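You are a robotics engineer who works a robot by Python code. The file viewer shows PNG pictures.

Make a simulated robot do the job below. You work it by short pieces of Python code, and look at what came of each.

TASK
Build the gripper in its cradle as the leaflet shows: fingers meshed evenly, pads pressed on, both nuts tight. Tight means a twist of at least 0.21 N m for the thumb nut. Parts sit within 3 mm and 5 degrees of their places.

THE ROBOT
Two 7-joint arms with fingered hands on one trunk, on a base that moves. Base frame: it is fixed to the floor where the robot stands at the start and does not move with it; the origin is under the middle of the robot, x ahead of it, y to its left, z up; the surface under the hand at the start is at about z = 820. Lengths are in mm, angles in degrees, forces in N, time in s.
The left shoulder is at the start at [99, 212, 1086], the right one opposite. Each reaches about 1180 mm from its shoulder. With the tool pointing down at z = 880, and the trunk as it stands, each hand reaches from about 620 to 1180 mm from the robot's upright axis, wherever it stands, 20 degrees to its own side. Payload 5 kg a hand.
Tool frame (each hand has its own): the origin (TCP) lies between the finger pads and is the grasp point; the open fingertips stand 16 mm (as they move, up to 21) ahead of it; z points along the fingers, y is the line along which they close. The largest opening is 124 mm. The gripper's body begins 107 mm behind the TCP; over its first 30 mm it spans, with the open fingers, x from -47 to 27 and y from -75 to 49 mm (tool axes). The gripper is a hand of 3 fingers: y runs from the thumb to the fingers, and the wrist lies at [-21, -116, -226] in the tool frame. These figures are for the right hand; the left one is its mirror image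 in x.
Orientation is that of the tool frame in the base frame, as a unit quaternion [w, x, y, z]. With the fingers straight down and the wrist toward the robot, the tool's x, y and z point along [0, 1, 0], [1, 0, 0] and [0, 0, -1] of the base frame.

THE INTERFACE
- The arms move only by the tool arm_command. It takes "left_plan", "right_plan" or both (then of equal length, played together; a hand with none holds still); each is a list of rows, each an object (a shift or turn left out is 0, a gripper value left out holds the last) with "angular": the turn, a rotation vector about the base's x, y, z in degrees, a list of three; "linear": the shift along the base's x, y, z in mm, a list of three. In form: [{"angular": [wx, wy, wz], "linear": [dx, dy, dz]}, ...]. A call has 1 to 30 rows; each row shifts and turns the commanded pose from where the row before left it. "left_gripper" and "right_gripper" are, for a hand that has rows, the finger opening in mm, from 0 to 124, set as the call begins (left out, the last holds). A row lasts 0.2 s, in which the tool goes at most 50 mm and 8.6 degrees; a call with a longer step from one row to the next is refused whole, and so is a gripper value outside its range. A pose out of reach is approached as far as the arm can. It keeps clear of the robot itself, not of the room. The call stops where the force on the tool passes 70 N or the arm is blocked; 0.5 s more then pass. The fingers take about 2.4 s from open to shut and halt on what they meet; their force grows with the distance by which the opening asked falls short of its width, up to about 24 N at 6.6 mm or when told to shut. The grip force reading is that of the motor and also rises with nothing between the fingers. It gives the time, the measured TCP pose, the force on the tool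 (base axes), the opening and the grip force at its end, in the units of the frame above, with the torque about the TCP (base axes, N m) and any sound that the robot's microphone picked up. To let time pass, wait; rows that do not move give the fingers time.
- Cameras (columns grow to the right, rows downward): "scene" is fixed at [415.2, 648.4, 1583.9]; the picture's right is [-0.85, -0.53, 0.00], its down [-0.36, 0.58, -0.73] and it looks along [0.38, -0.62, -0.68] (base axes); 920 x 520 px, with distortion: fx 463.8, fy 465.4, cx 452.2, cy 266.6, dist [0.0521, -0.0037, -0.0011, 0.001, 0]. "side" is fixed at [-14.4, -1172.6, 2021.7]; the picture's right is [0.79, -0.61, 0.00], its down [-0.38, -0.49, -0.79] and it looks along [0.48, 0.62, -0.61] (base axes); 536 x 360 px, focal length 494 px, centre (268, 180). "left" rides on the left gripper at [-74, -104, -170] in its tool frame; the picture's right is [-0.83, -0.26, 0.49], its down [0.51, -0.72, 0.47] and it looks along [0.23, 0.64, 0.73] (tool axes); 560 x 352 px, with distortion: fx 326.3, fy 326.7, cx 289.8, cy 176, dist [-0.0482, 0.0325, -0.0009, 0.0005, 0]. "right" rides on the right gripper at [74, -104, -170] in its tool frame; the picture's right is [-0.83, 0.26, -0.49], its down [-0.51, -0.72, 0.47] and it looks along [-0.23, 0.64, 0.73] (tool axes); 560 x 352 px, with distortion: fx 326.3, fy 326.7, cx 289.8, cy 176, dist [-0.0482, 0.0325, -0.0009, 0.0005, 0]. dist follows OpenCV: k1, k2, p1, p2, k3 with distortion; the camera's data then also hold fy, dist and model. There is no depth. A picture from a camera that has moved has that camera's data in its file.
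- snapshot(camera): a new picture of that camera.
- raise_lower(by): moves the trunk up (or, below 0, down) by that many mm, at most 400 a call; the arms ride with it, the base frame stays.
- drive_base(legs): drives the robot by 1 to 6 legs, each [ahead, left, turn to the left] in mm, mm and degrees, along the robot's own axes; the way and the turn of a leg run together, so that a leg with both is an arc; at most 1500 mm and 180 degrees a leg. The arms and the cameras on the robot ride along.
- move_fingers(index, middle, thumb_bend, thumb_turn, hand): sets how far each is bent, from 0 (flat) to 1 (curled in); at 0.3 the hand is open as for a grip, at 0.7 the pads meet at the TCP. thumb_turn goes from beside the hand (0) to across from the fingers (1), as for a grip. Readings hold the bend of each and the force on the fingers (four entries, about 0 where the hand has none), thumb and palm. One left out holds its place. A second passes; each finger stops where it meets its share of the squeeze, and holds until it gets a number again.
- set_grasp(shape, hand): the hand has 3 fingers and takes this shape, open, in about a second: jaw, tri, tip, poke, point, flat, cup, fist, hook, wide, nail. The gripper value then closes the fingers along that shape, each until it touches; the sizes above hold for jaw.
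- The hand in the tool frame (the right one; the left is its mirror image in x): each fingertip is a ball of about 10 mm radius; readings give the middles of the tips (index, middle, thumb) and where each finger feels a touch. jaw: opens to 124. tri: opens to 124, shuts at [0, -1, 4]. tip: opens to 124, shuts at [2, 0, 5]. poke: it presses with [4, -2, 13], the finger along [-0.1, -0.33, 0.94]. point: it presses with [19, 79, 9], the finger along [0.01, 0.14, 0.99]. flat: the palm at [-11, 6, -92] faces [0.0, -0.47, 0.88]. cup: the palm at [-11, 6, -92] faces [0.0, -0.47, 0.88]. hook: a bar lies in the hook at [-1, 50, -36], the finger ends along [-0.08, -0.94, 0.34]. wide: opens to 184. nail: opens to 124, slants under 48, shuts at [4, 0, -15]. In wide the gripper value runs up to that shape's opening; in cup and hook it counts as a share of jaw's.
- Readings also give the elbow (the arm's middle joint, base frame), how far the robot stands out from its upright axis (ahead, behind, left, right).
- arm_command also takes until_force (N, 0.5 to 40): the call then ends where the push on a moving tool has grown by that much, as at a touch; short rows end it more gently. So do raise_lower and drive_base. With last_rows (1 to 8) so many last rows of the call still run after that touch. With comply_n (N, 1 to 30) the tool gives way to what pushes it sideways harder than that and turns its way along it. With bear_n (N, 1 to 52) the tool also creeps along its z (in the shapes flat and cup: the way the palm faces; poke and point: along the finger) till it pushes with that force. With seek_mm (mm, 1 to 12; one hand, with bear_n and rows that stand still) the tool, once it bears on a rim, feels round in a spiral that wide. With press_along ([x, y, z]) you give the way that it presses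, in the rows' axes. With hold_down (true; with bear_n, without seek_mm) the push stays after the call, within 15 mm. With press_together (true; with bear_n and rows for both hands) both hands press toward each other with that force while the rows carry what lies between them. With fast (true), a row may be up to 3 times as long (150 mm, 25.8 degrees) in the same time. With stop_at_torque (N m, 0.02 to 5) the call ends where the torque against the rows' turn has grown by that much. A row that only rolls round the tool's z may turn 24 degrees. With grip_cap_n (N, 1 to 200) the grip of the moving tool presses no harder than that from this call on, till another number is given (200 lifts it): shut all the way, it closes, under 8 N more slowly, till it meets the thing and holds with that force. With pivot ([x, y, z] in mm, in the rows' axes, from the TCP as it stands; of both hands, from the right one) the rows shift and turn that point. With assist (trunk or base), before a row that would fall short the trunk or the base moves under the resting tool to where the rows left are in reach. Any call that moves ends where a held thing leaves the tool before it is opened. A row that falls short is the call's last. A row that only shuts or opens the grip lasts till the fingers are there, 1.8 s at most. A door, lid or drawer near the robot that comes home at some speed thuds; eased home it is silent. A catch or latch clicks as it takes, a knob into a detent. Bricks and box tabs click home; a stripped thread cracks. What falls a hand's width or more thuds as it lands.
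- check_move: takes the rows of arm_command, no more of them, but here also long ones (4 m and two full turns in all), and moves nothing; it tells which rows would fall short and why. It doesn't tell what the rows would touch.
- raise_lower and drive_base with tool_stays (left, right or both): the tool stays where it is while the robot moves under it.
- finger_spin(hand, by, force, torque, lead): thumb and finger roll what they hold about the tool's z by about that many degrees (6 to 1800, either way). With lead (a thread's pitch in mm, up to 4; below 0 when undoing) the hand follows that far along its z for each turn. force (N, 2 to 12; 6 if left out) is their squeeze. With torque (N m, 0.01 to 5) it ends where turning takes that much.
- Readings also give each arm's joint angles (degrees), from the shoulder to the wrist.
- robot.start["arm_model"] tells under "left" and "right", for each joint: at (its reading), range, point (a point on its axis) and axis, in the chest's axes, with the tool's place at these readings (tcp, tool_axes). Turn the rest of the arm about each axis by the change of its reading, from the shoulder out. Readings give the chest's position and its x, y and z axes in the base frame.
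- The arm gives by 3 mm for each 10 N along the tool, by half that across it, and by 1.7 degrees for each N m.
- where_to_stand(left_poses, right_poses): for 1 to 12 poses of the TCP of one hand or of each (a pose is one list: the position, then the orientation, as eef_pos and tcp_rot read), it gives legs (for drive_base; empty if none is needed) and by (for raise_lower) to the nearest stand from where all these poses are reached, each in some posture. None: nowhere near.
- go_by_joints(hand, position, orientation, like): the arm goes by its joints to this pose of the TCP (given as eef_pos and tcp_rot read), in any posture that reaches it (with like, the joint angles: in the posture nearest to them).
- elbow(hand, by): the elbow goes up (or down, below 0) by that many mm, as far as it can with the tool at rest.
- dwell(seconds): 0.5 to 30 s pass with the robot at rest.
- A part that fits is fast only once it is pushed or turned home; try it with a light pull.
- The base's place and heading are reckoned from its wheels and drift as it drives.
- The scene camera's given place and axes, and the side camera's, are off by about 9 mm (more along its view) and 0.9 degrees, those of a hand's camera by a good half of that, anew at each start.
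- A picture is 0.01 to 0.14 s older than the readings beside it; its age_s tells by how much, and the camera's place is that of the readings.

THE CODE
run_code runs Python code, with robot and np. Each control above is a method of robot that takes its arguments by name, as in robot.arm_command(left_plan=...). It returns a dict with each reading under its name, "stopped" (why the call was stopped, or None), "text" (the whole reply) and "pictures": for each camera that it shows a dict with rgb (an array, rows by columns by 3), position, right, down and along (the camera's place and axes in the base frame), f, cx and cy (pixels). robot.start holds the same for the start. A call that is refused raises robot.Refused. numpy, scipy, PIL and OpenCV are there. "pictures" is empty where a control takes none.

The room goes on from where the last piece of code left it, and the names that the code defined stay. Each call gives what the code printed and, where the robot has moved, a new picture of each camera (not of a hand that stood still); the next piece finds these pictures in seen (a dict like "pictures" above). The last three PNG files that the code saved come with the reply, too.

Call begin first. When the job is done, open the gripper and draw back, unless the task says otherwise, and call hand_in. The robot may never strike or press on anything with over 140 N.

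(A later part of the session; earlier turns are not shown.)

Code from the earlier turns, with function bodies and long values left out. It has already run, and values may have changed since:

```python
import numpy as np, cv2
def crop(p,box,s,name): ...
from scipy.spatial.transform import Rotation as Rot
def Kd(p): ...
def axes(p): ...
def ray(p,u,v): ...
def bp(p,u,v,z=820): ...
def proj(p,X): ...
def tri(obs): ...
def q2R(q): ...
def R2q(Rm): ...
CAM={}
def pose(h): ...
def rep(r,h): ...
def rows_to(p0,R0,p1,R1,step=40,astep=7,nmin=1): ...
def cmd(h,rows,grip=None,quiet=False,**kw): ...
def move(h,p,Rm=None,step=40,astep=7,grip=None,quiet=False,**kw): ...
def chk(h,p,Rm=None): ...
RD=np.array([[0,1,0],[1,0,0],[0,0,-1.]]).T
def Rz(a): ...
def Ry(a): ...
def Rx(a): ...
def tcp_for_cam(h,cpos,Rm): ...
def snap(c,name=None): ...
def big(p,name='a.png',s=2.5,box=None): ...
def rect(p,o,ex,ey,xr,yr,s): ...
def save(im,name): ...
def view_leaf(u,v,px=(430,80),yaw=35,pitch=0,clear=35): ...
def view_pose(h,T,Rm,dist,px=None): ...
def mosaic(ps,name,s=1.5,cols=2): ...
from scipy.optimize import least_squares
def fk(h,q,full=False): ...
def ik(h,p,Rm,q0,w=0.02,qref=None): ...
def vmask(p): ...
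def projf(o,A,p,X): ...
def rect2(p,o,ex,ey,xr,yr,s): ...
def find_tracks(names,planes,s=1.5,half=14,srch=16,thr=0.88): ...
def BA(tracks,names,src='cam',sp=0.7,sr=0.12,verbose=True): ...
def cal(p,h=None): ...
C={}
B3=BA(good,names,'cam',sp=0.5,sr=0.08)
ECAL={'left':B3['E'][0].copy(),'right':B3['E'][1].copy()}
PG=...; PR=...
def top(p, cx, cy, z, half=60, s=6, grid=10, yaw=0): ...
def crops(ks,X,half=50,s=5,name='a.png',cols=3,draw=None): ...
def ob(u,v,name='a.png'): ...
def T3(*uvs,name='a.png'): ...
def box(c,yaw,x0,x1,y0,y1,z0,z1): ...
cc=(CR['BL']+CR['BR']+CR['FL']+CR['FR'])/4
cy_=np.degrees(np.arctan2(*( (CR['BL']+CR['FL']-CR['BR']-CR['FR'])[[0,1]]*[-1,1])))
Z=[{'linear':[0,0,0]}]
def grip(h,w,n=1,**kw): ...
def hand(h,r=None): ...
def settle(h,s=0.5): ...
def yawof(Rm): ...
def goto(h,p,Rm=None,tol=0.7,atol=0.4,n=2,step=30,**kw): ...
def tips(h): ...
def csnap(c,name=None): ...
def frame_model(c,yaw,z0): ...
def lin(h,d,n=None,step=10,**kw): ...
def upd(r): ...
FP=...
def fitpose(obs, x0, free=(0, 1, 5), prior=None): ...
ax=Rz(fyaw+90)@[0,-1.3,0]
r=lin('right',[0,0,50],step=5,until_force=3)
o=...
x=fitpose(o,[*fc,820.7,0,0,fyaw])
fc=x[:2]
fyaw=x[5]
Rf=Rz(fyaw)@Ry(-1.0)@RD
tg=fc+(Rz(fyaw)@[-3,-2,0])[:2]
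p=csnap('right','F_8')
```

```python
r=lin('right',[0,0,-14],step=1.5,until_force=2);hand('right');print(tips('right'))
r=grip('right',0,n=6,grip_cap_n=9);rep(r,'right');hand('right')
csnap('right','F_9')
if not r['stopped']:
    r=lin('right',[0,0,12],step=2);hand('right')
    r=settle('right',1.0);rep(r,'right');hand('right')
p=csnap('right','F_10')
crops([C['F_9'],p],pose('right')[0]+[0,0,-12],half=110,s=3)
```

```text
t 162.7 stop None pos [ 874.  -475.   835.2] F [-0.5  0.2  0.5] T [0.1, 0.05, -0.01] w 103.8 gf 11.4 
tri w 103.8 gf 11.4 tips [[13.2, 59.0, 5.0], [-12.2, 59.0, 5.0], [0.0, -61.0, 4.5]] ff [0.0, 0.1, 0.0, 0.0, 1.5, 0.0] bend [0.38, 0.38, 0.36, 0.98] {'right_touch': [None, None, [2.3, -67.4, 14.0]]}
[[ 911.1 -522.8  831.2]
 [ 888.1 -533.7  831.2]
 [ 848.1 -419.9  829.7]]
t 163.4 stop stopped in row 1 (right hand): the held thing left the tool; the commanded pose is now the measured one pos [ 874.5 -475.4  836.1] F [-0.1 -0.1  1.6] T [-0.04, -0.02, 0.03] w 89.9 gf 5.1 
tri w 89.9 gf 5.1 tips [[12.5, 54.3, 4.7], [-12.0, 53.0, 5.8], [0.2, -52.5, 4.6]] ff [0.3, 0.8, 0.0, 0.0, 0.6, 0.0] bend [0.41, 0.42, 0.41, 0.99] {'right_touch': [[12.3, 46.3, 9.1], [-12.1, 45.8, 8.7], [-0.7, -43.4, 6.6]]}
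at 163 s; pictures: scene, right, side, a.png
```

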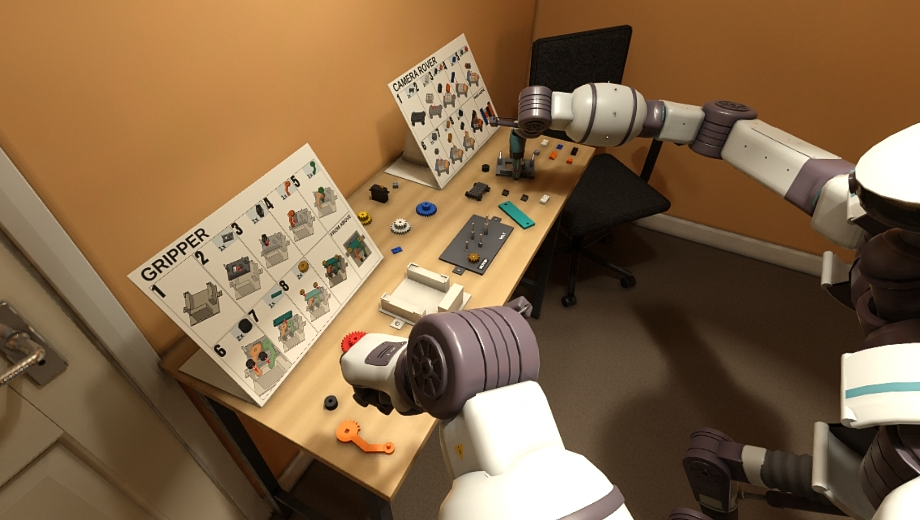

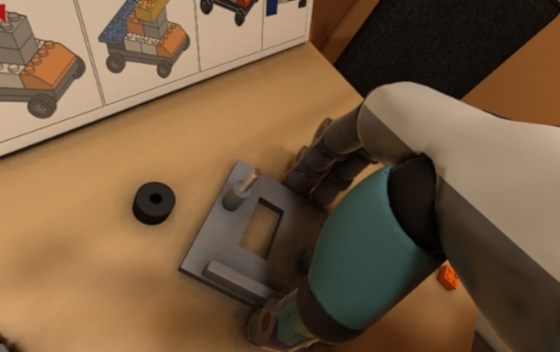

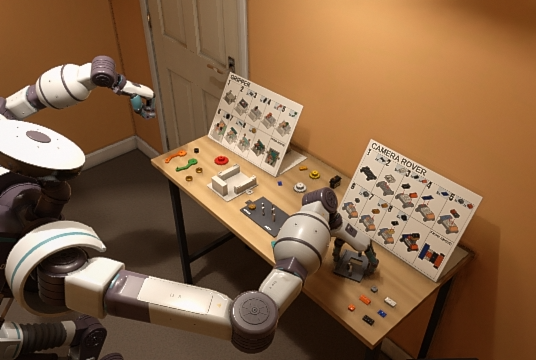

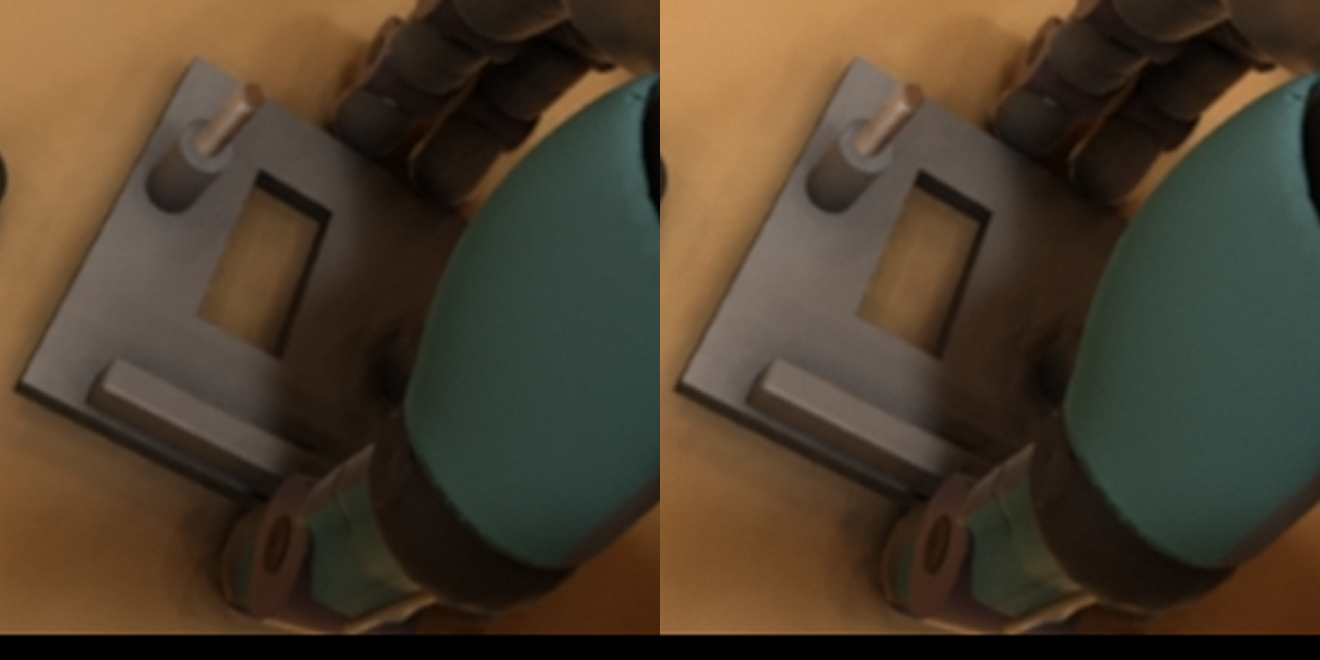

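```python
r=grip('right',0,n=5,grip_cap_n=7);rep(r,'right');hand('right')
csnap('right','F_9')
if not r['stopped']:
    r=lin('right',[0,0,12],step=2);hand('right')
    r=settle('right',1.5);rep(r,'right');hand('right')
p=csnap('right','F_10')
crops([C['F_9'],p],pose('right')[0]+[0,0,-12],half=110,s=3)
```

```text
t 164.8 stop None pos [ 874.6 -475.1  836.1] F [-0.5 -1.   0.2] T [-0.05, -0.07, -0.04] w 82.4 gf 4.7 
tri w 82.4 gf 4.7 tips [[11.5, 51.5, 4.5], [-12.4, 50.7, 3.5], [0.2, -52.5, 4.6]] ff [1.3, 2.2, 0.0, 0.1, 3.7, 0.0] bend [0.43, 0.43, 0.43, 0.99] {'right_touch': [[12.2, 44.7, 9.4], [-12.0, 45.3, 8.5], [0.0, -43.8, 6.2]]}
t 166.3 stop None pos [ 873.6 -474.7  847.2] F [ 0.2  0.5 -1.4] T [0.01, 0.01, 0.0] w 75.9 gf 7.2 
tri w 75.9 gf 7.2 tips [[12.2, 45.5, 5.3], [-11.7, 49.0, 4.6], [0.1, -47.9, 4.0]] ff [1.2, 4.7, 0.0, 0.1, 5.6, 0.0] bend [0.47, 0.45, 0.46, 0.99] {'right_touch': [[16.4, 47.8, 15.8], [-7.4, 47.4, 15.7], [0.1, -40.2, 4.7]]}
t 167.8 stop None pos [ 873.6 -474.7  847.3] F [ 0.4 -0.6  0. ] T [0.01, -0.01, -0.03] w 75.9 gf 7.4 
tri w 75.9 gf 7.4 tips [[12.2, 45.5, 5.3], [-11.7, 49.0, 4.6], [0.1, -47.9, 4.0]] ff [1.2, 4.8, 0.1, 0.0, 5.7, 0.1] bend [0.47, 0.45, 0.46, 0.99] {'right_touch': [[17.3, 47.8, 16.6], [-6.5, 47.9, 15.8], [0.2, -40.1, 4.8]]}
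at 168 s; pictures: scene, right, side, a.png
```

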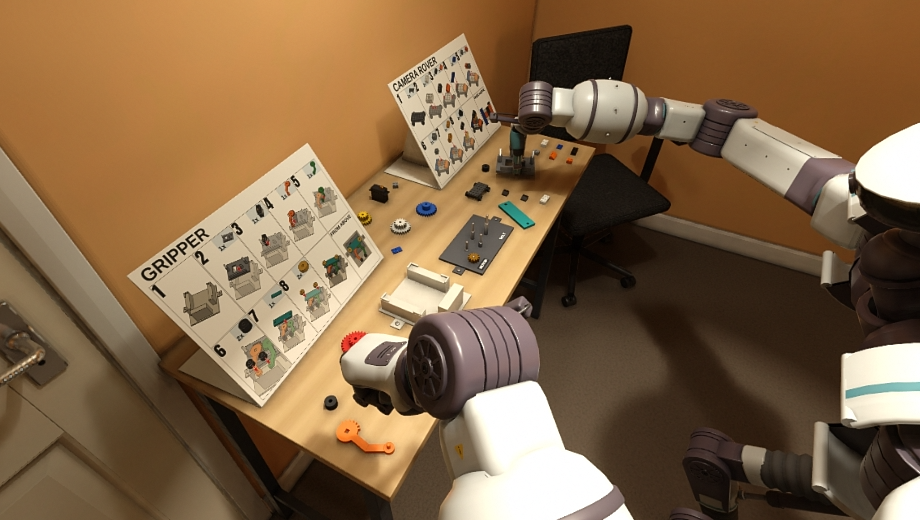

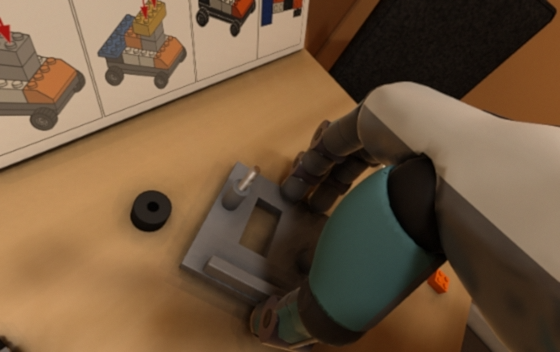

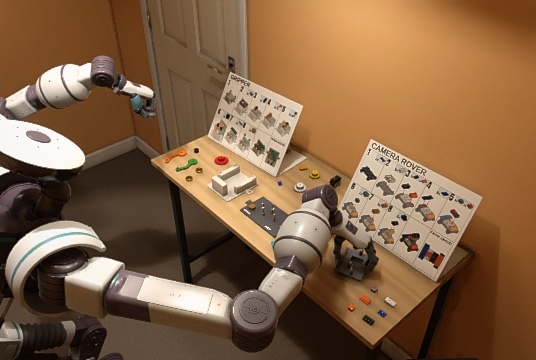

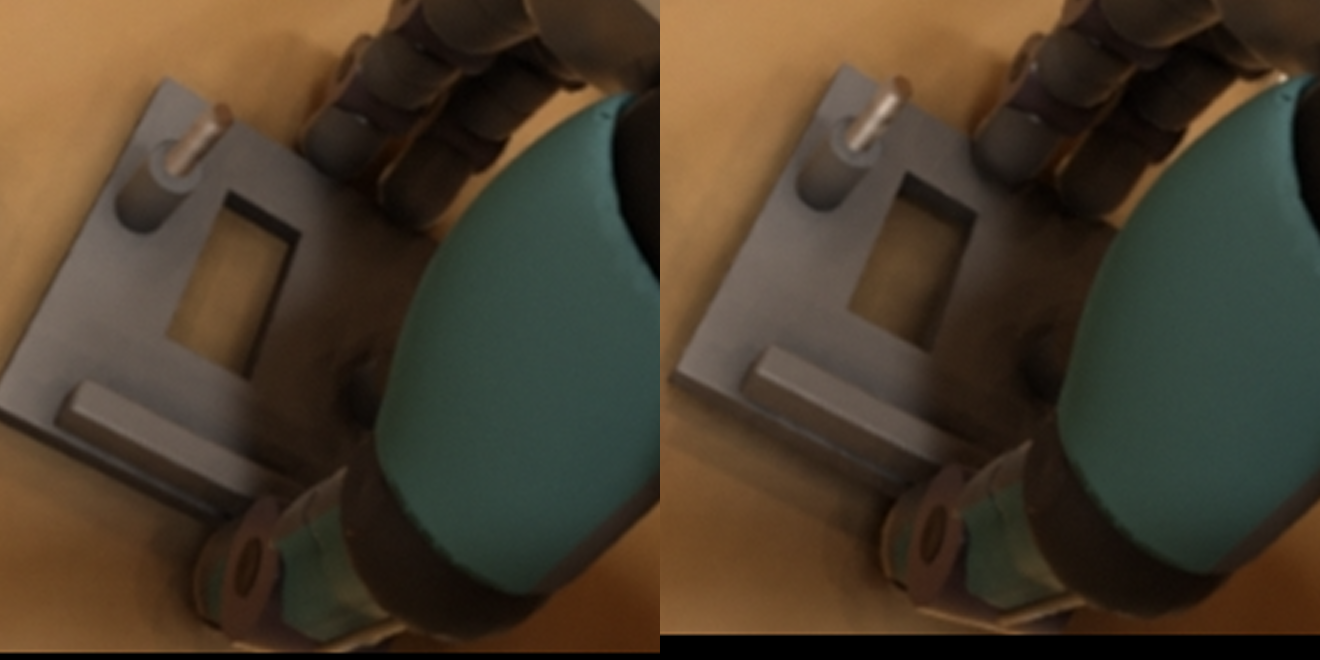

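```python
def bright(p,g=2.0):
    q=dict(p);q['rgb']=(255*(p['rgb']/255.)**(1/g)).astype(np.uint8);return q
crops([bright(C['F_10'],1.6)],pose('right')[0]+[15,10,-5],half=85,s=7)
```

```text
at 168 s; pictures: a.png
```

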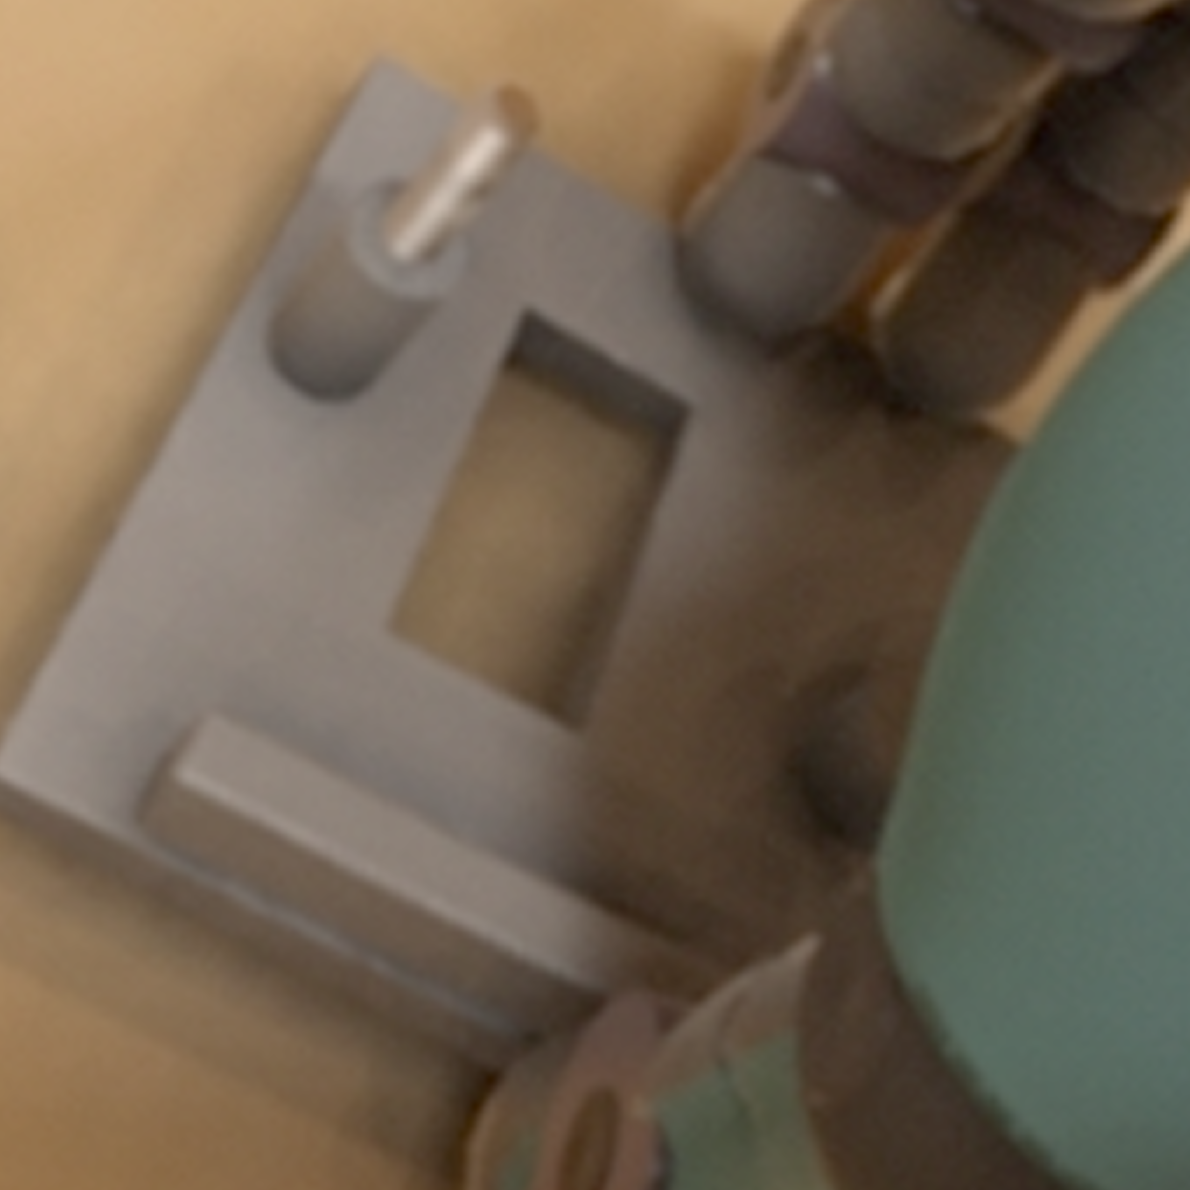

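```python
FP.update(ribLb=(-37,43,18),ribLf=(-43,43,18),postL=(7.2,47,25))
o=[(FP[k],ob(*uv)) for k,uv in dict(studL=(513,112),wFL=(386,630),wBL=(527,306),wBR=(697,408),wFR=(580,738),BL=(383,55),ribLb=(214,711),ribLf=(173,772),postL=(410,243)).items()]
x=fitpose(o,[*fc,830,0,0,fyaw],free=range(6))
def X2T(x): return x[:3].copy(),Rot.from_rotvec([x[3],x[4],0],degrees=True).as_matrix()@Rz(x[5])
def inhand(x,p):
    tp,tR=p['tcp'];c,Rr=X2T(x);return tR.T@(c-tp),tR.T@Rr
ih=inhand(x,C['F_10'])
for k in ['FL','BL','BR','FR']: print(k,ih[0]+ih[1]@FP[k],X2T(x)[0]+X2T(x)[1]@FP[k])
r=grip('right',0,n=3,grip_cap_n=11);hand('right')
rows=[{'linear':[0,0,3]}]+[{'linear':[s*8,s*8,s*3]} for s in (1,-1,1,-1,1,-1)]+Z*2
r=cmd('right',rows);hand('right')
p=csnap('right','F_11')
crops([bright(C['F_10'],1.6)],C['F_10']['tcp'][0]+[15,10,-5],half=85,s=4,name='a.png')
crops([bright(p,1.6)],pose('right')[0]+[15,10,-5],half=85,s=4,name='b.png')
```

```text
pose [ 876.87 -476.5   828.77    2.24    1.56  -66.27] rms px 0.61
FL [ 58.4 -39.3  10.4] [ 909.7 -414.3  836.3]
BL [56.  48.5 15.7] [ 945.1 -494.8  832.2]
BR [-53.9  45.5  14.8] [ 844.4 -539.1  833.2]
FR [-51.5 -42.3   9.4] [ 809.  -458.6  837.3]
tri w 75.9 gf 10.6 tips [[12.2, 45.5, 5.3], [-11.7, 49.0, 4.6], [0.1, -47.9, 4.0]] ff [2.5, 7.4, 0.0, 0.0, 9.5, 0.0] bend [0.47, 0.45, 0.45, 0.99] {'right_touch': [[18.0, 48.1, 15.6], [-6.8, 47.5, 16.2], [0.0, -39.1, 4.3]]}
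t 170.6 stop None pos [ 874.1 -474.3  852.3] F [-0.8 -0.6 -1.2] T [-0.03, 0.01, 0.02] w 75.9 gf 11.2 
tri w 75.9 gf 11.2 tips [[12.2, 45.5, 5.3], [-11.7, 49.0, 4.6], [0.1, -47.9, 4.0]] ff [2.5, 7.5, 0.0, 0.0, 9.6, 0.0] bend [0.47, 0.45, 0.45, 0.99] {'right_touch': [[18.0, 47.3, 16.2], [-7.0, 47.7, 16.1], [0.2, -39.9, 4.9]]}
at 171 s; pictures: scene, right, side, a.png, b.png
```

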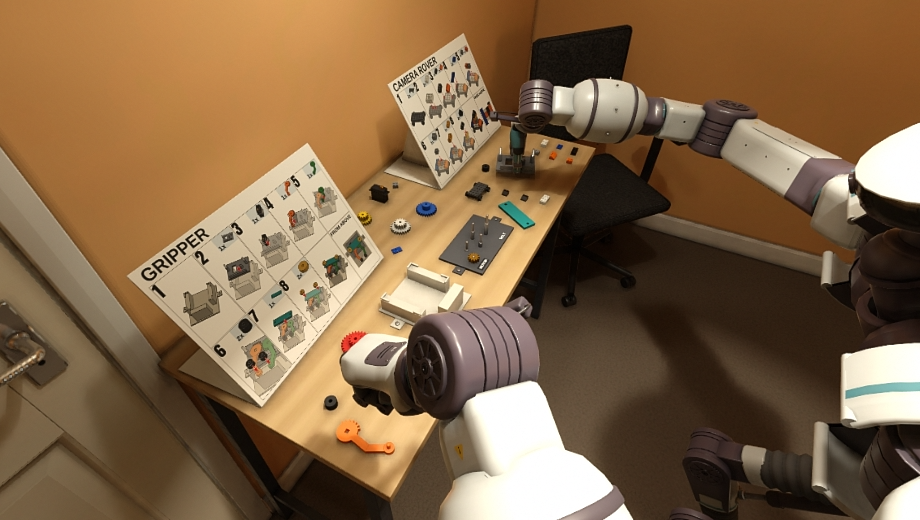

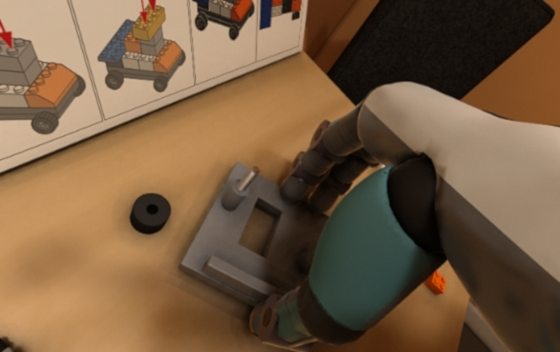

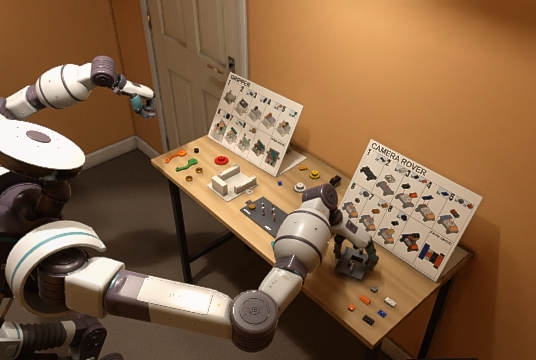

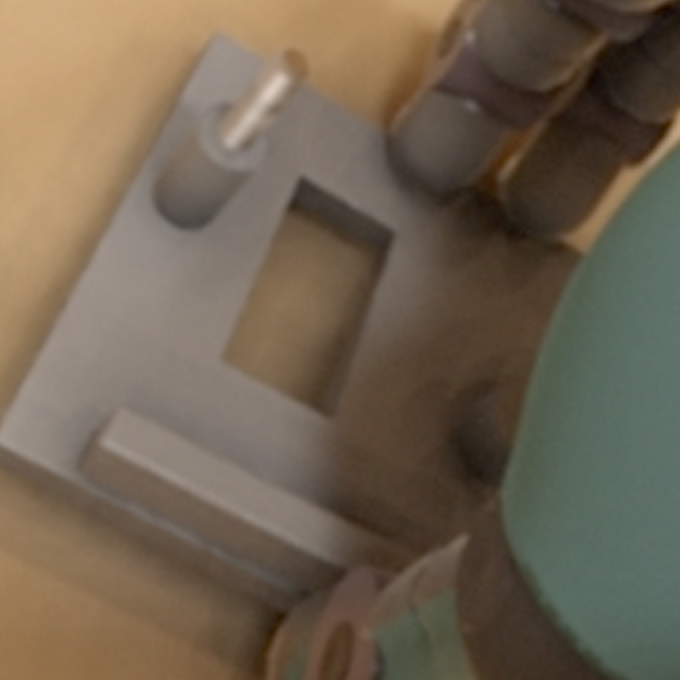

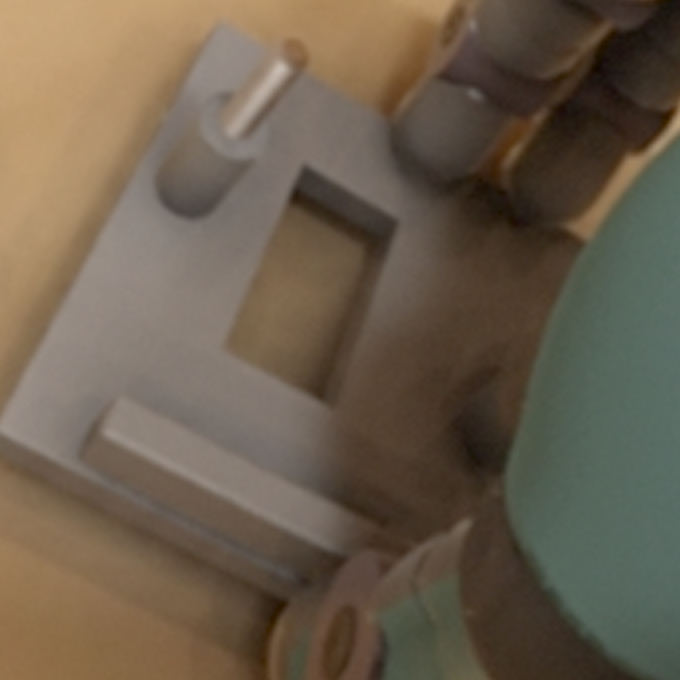

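```python
settle('right',10);hand('right')
p=csnap('right','F_12')
def shift(a,b,box_):
    x0,y0,x1,y1=box_
    A=cv2.cvtColor(a['rgb'],cv2.COLOR_RGB2GRAY).astype(np.float32);B=cv2.cvtColor(b['rgb'],cv2.COLOR_RGB2GRAY).astype(np.float32)
    M=np.array([[1,0,x0],[0,1,y0]],np.float32)
    cc_,M=cv2.findTransformECC(A[y0:y1,x0:x1].copy(),B,M,cv2.MOTION_TRANSLATION,(3,100,1e-6),None,1)
    return np.round(M[:,2]-[x0,y0],2).tolist(),round(cc_,3)
for a_,b_ in (('F_10','F_11'),('F_11','F_12')):
    print(shift(C[a_],C[b_],(250,194,286,220)),shift(C[a_],C[b_],(200,250,230,275)))
print(tri([(C['KV0'],139/1.4,26/1.4),(C['R0'],55,125)]))
```

```text
tri w 75.9 gf 10.9 tips [[12.2, 45.5, 5.3], [-11.7, 49.0, 4.6], [0.1, -47.9, 4.0]] ff [2.5, 7.3, 0.0, 0.0, 9.6, 0.0] bend [0.47, 0.45, 0.45, 0.99] {'right_touch': [[18.2, 48.3, 17.0], [-7.4, 48.1, 15.0], [-0.2, -40.5, 5.2]]}
([-0.4, 0.43], 0.981) ([-0.65, 0.42], 0.988)
([-0.03, 0.02], 0.998) ([0.0, -0.02], 0.997)
(array([ 807.4, -156. ,  884.1]), [0.5, 0.5])
at 181 s; pictures: scene, side
```

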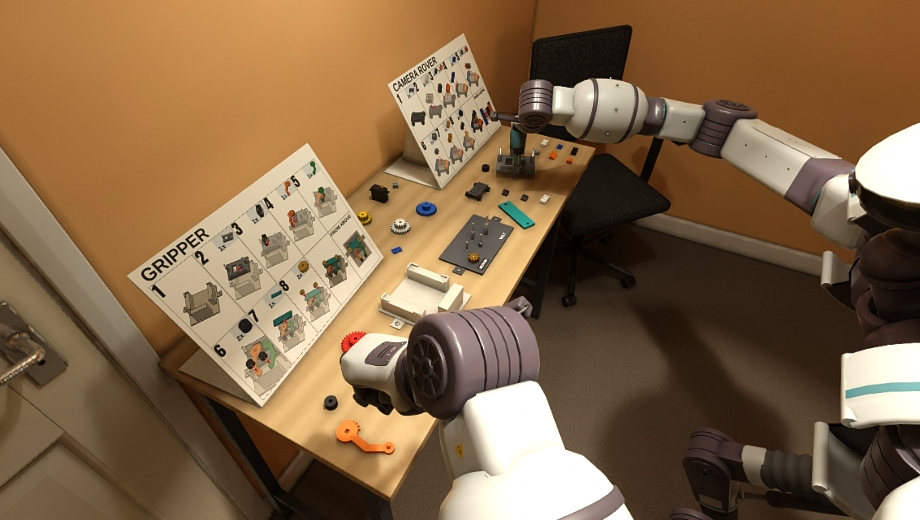

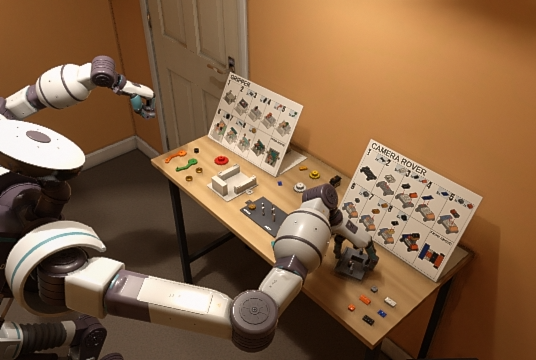

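```python
def tool_for(ih,c,Rr):
    tR=Rr@ih[1].T;return np.array(c,float)-tR@ih[0],tR
def smooth(h,p1,R1,vmax=22,amax=4,grip=None,**kw):
    p0,R0=pose(h);d=np.array(p1,float)-p0;rv=Rot.from_matrix(R1@R0.T).as_rotvec(degrees=True)
    n=int(np.clip(np.ceil(max(np.linalg.norm(d)/vmax,np.linalg.norm(rv)/amax)*1.3+2),3,30))
    w=np.minimum(np.minimum(np.arange(1,n+1),np.arange(n,0,-1)),max(1,n//4)).astype(float);w/=w.sum()
    return cmd(h,[{'linear':(d*a).tolist(),'angular':(rv*a).tolist()} for a in w],grip,**kw)
tp,tR=tool_for(ih,[cc[0],cc[1],855.5],Rz(cy_));print(tp,Rot.from_matrix(tR@RD.T).as_rotvec(degrees=True))
p0,R0=pose('right')
r=smooth('right',[880,-470,930],R0,vmax=10)
if not r['stopped']: r=smooth('right',[860,-180,932],Rz(-20)@Rz(-cy_)@tR,vmax=16)
hand('right')
if not r['stopped']: r=smooth('right',[tp[0],tp[1],925],tR,vmax=16)
hand('right')
```

```text
[828.6 105.5 873.8] [ 0.6 -3.5  5.3]
t 183.6 stop None pos [ 879.  -469.8  930.3] F [-0.3 -0.4 -0.5] T [0.01, 0.01, -0.02] w 75.9 gf 10.8 
t 189.3 stop None pos [ 859.2 -180.2  932.4] F [-0.7 -0.5 -0.6] T [-0.01, 0.02, -0.01] w 74.7 gf 11.0 
tri w 74.7 gf 11.0 tips [[12.2, 45.5, 5.3], [-11.7, 49.0, 4.6], [0.7, -48.3, 3.9]] ff [3.4, 7.2, 0.0, 0.0, 10.7, 0.0] bend [0.47, 0.45, 0.46, 0.99] {'right_touch': [[17.9, 47.4, 16.0], [-6.3, 47.1, 16.2], [-0.1, -39.5, 4.9]]}
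t 194.9 stop None pos [829.3 105.8 924.2] F [-0.6 -1.1 -0.9] T [-0.01, 0.03, 0.04] w 74.5 gf 11.1 
tri w 74.5 gf 11.1 tips [[12.2, 45.5, 5.3], [-11.7, 49.0, 4.6], [-0.4, -47.9, 4.2]] ff [3.5, 7.2, 0.0, 0.0, 10.6, 0.1] bend [0.47, 0.45, 0.46, 0.99] {'right_touch': [[17.7, 48.7, 15.6], [-6.7, 48.1, 16.3], [0.2, -40.0, 5.9]]}
at 195 s; pictures: scene, right, side
```

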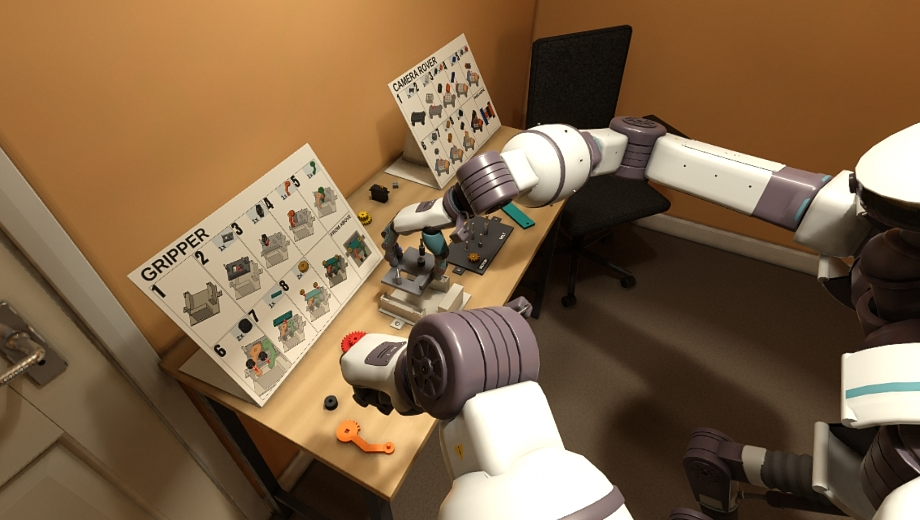

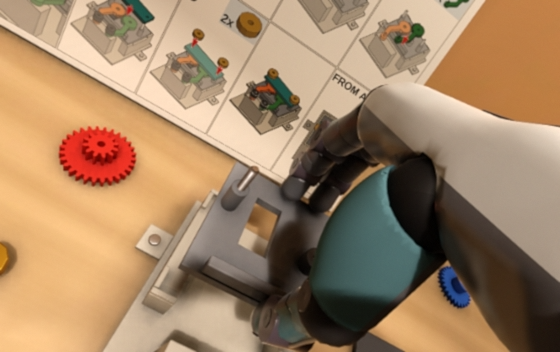

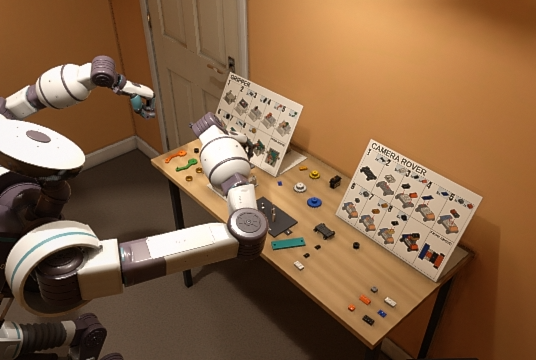

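```python
Rm=Rz(-55)@Ry(-5)@RD
t=view_pose('left',[830,108,865],Rm,330,(370,100));print(t,(t-PG[0])@PG[1],t+Rm@CAM['left'][0],t+Rm@[21,-116,-226])
chk('left',t,Rm)
VL=(t,Rm)
r=smooth('left',t,Rm,vmax=30,amax=6);print(r['left_joint angles'],r['left_elbow'])
r=smooth('right',[tp[0],tp[1],tp[2]+14],tR,vmax=6,until_force=3)
settle('right')
pl=csnap('left','PL1');pr=csnap('right','PR1')
def cradle_model():
    return box(cc,cy_,-48.4,48.4,-60,60,None,859.5)+box(cc,cy_,-44.6,44.6,-56,56,None,859.5)
def held(h,ih):
    p_,R_=pose(h);return p_+R_@ih[0],R_@ih[1]
def wire(polys,c,Rr): return [[c+Rr@np.array(q,float) for q in poly] for poly in polys]
FW=frame_model([0,0],0,0)
crops([pl,pr],[832,108,868],half=100,s=4,draw=cradle_model()+wire(FW,*held('right',ih)))
crops([pl,pr],[832,108,868],half=100,s=4,name='b.png')
```

```text
[836.8 275.8 916. ] 135.28757732271524 [ 708.2  330.3 1076.3] [ 776.4  398.6 1131. ]
every row is in reach
left fingertips at the last pose, as now bent (base frame): [[823.0, 281.0, 985.0], [839.0, 296.0, 984.0], [826.0, 246.0, 941.0]]
t 198.3 stop None pos [836.5 275.8 915.4] F [0.  0.2 1.1] T [0.01, 0.0, 0.01] w 0.0 gf 0.2 
[105.9, 53.8, -54.8, 89.4, 95.4, -69.7, -25.4] [394.4, 579.2, 997.1]
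t 200.8 stop None pos [827.5 105.5 887.3] F [-0.2 -0.4  0.1] T [0.02, 0.03, 0.0] w 74.5 gf 11.1
at 201 s; pictures: scene, right, left, side, a.png, b.png
```

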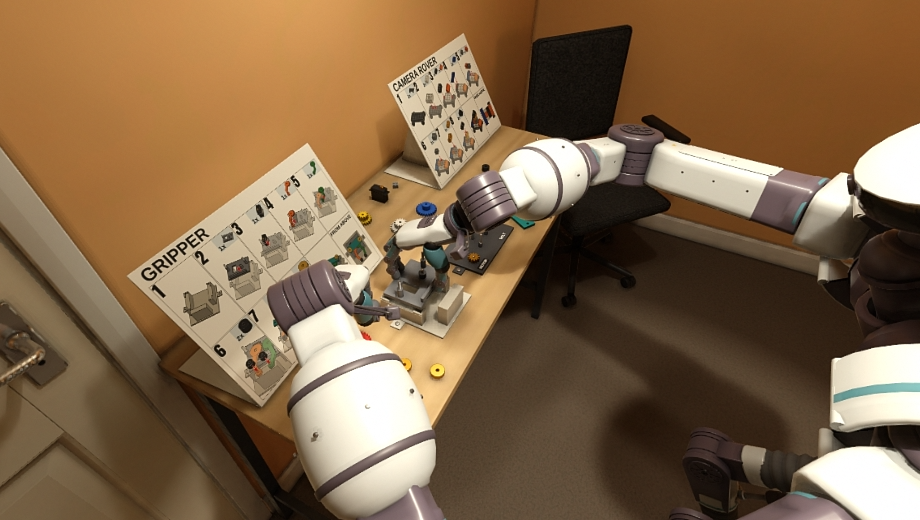

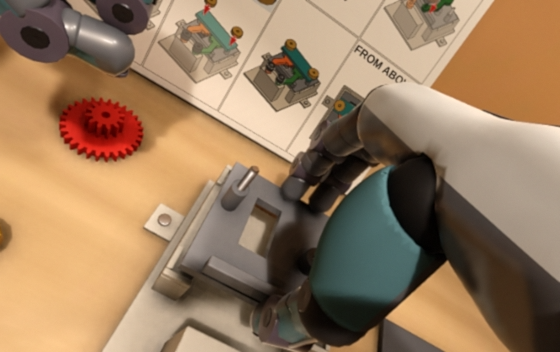

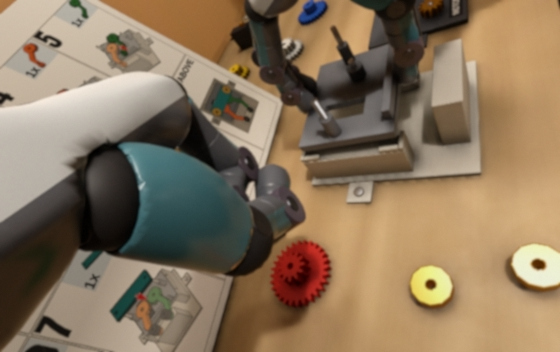

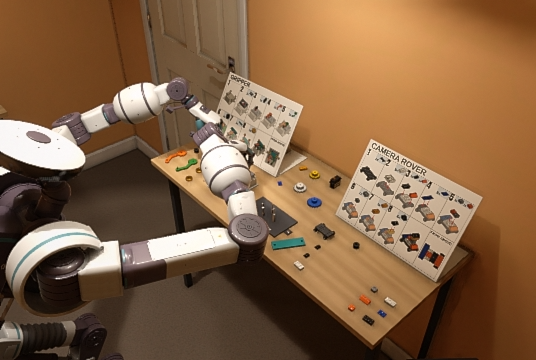

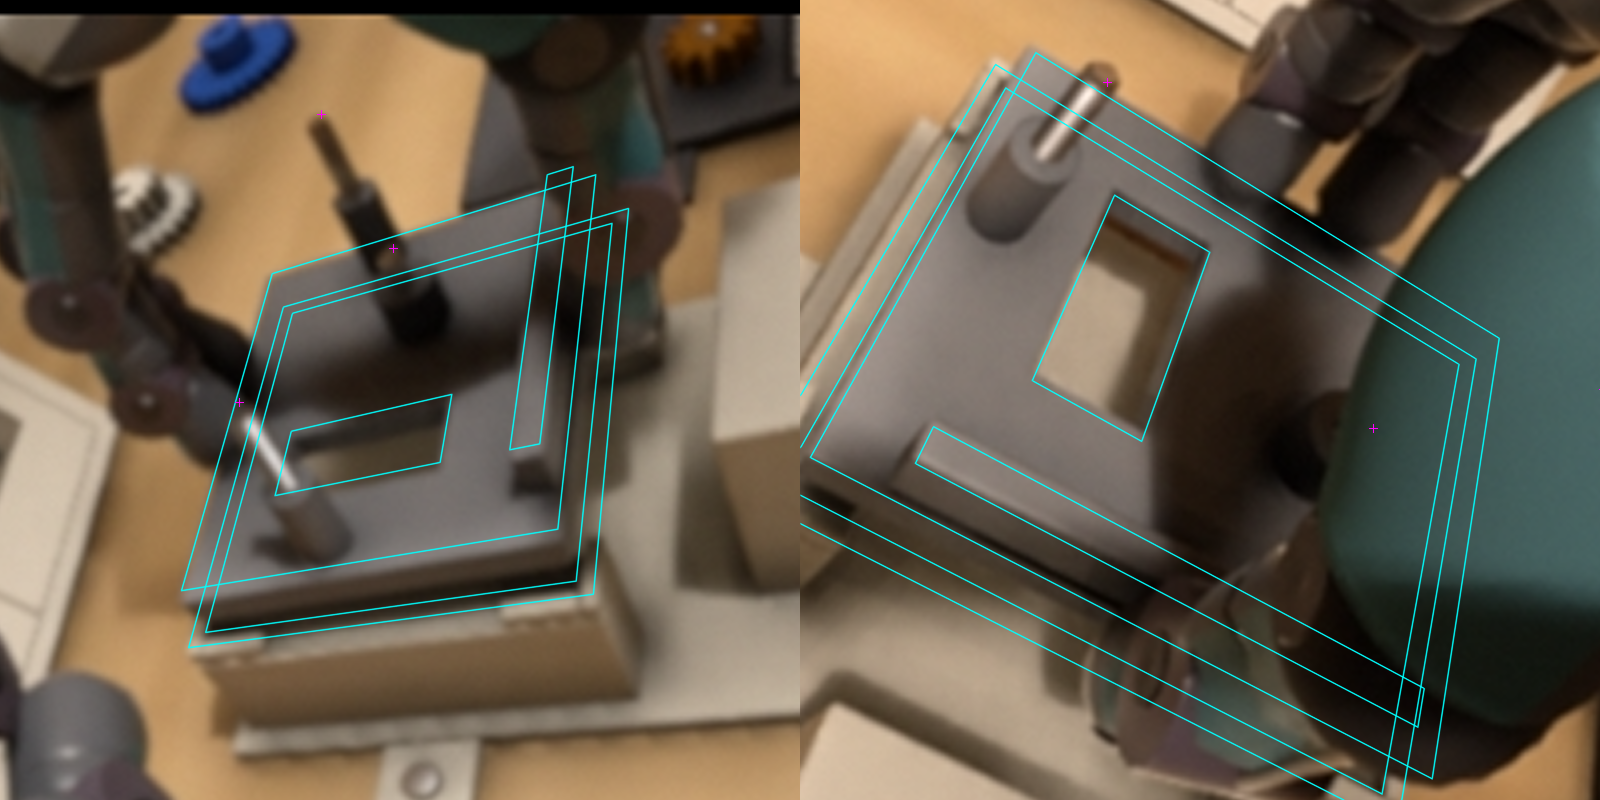

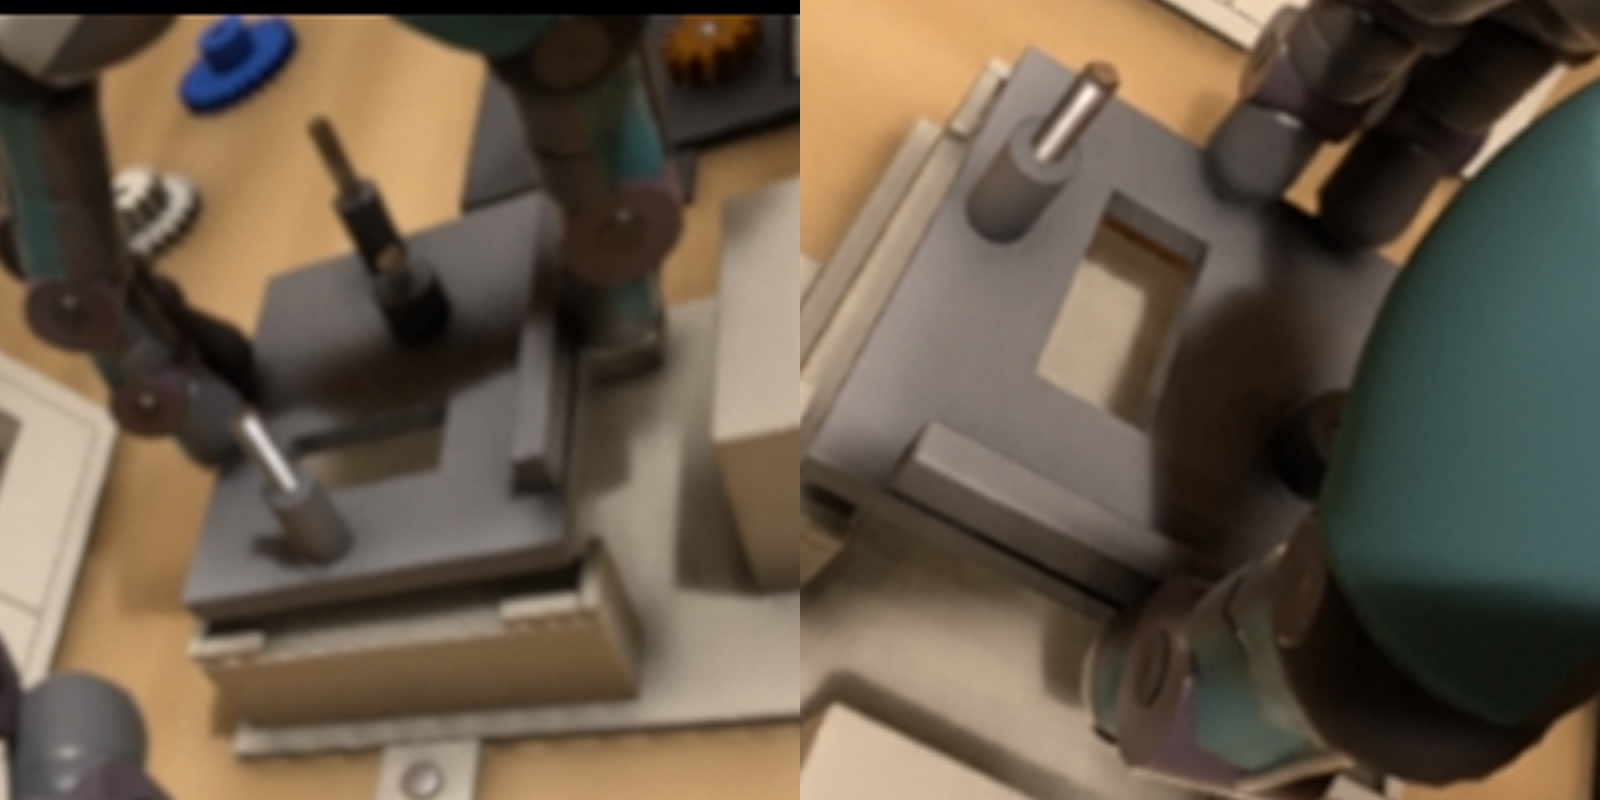

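```python
MAP=[(X,{'g':PG[1],'r':PR[1],'t':np.array([0,0,1.])}[t[0]],t[2],t[0]) for X,t in zip(B3['X'],B3['tr'])]
def logg(p):
    if 'lg' not in p: p['lg']=cv2.GaussianBlur(np.log(p['rgb'].astype(np.float32)+12),(0,0),0.7)
    return p['lg']
def refine(p,sp=0.55,sr=0.08,half=8,srch=5,verbose=True,extra=()):
    o=np.array(p['position'],float);A=axes(p);m=cv2.erode(vmask(p),np.ones((2*half+1,2*half+1),np.uint8),borderValue=0);g=logg(p);K,dd=Kd(p)
    H,W=m.shape;Xs=[];us=[];ws=[]
    gy,gx=np.mgrid[-half:half+1,-half:half+1]
    for X,nn,obs,kind in MAP:
        u,z=projf(o,A,p,X)
        if z<50 or not(half+srch<u[0]<W-half-srch-1 and half+srch<u[1]<H-half-srch-1) or not m[int(u[1]),int(u[0])]: continue
        d=(X-o)/np.linalg.norm(X-o)
        k,ur,vr=max(obs,key=lambda t:((X-C[t[0]]['position'])/np.linalg.norm(X-C[t[0]]['position']))@d)
        pr_=C[k];ui=np.round(u).astype(int)
        xy=cv2.undistortPoints(np.stack([gx+u[0],gy+u[1]],-1).reshape(-1,1,2).astype(float),K,dd)[:,0]
        rs=np.c_[xy,np.ones(len(xy))]@A.T;Xp=o+rs*(((X-o)@nn)/(rs@nn))[:,None]
        uv,_=projf(pr_['position'],axes(pr_),pr_,Xp);uv=(uv-uv[len(uv)//2]+[ur,vr]).reshape(2*half+1,2*half+1,2).astype(np.float32)
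        T=cv2.remap(logg(pr_),uv[...,0],uv[...,1],cv2.INTER_LINEAR)
        c=cv2.matchTemplate(g[ui[1]-half-srch:ui[1]+half+srch+1,ui[0]-half-srch:ui[0]+half+srch+1],T,cv2.TM_CCOEFF_NORMED)
        _,mx,_,(i,j)=cv2.minMaxLoc(c)
        if mx<0.9 or i in(0,2*srch) or j in(0,2*srch): continue
        dx=0.5*(c[j,i-1]-c[j,i+1])/(c[j,i-1]-2*mx+c[j,i+1]);dy=0.5*(c[j-1,i]-c[j+1,i])/(c[j-1,i]-2*mx+c[j+1,i])
        Xs.append(X);us.append(ui+[i-srch+dx,j-srch+dy]);ws.append(1 if kind!='t' else 0.6)
    for X,u in extra: Xs.append(X);us.append(u);ws.append(0.7)
    q=dict(p)
    if len(Xs)<4:
        print('refine: few points',len(Xs));return q
    Xs=np.array(Xs);us=np.array(us);ws=np.array(ws)
    def f(x):
        e=(projf(o+x[:3],Rot.from_rotvec(x[3:],degrees=True).as_matrix()@A,p,Xs)[0]-us)*ws[:,None]/0.3
        r=np.linalg.norm(e,axis=1,keepdims=True)+1e-9
        return np.r_[(e*np.sqrt(2*np.log1p(r*r/2))/r).ravel(),x/[sp,sp,sp,sr,sr,sr]]
    s=least_squares(f,np.zeros(6));x=s.x
    q['position']=o+x[:3];A2=Rot.from_rotvec(x[3:],degrees=True).as_matrix()@A;q['right'],q['down'],q['along']=A2.T
    err=np.linalg.norm(projf(q['position'],A2,p,Xs)[0]-us,axis=1)
    if verbose:
        with np.printoptions(precision=2): print('refine',p['cam'],len(Xs),'pts med',np.median(err).round(2),x)
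    return q
def camtool(h):
    E=ECAL[h];o,A=CAM[h];return o+A@E[:3],A@Rot.from_rotvec(E[3:],degrees=True).as_matrix()
def tcp_from(p):
    o,A=camtool(p['cam']);tR=axes(p)@A.T;return np.array(p['position'])-tR@o,tR
def rs(h,name=None,**kw):
    q=refine(csnap(h),**kw)
    if name: C[name]=q
    return q
pl=refine(pl);pr=refine(pr)
print(tcp_from(pr)[0],pose('right')[0])
crops([pl,pr],[832,108,868],half=100,s=4,name='b.png')
o=[(FP[k],ob(*uv,'b.png')) for k,uv in [('studL',(1102,75)),('wBL',(1113,189)),('wBR',(1211,245)),('wFL',(1037,373)),('wFR',(1146,432)),('BL',(1031,45)),('FL',(808,453)),('ribLb',(934,421)),('ribLf',(913,457)),('postL',(1045,151)),
   ('studR',(319,124)),('studL',(237,411)),('pin',(390,256)),('BR',(271,277)),('BL',(184,602)),('FL',(565,540)),('wFL',(438,470)),('ribLb',(513,460)),('ribLf',(545,456))]]
x=fitpose(o,[*cc[:2],870,0,0,cy_],free=range(6))
print(cc,cy_)
crops([pl,pr],[832,108,868],half=100,s=4,draw=cradle_model()+wire(FW,*X2T(x)))
```

```text
refine left 58 pts med 0.23 [ 1.04 -1.37  0.18 -0.05 -0.02 -0.02]
refine right 72 pts med 0.27 [ 0.46 -0.76 -0.68  0.    0.05 -0.05]
[828.5 104.7 887.4] [827.5 105.6 887.3]
pose [832.96 108.4  867.89  -0.07  -0.6    4.25] rms px 1.23
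[832.3 108.2 858.4] 3.7723879600334893
at 201 s; pictures: b.png, a.png
```

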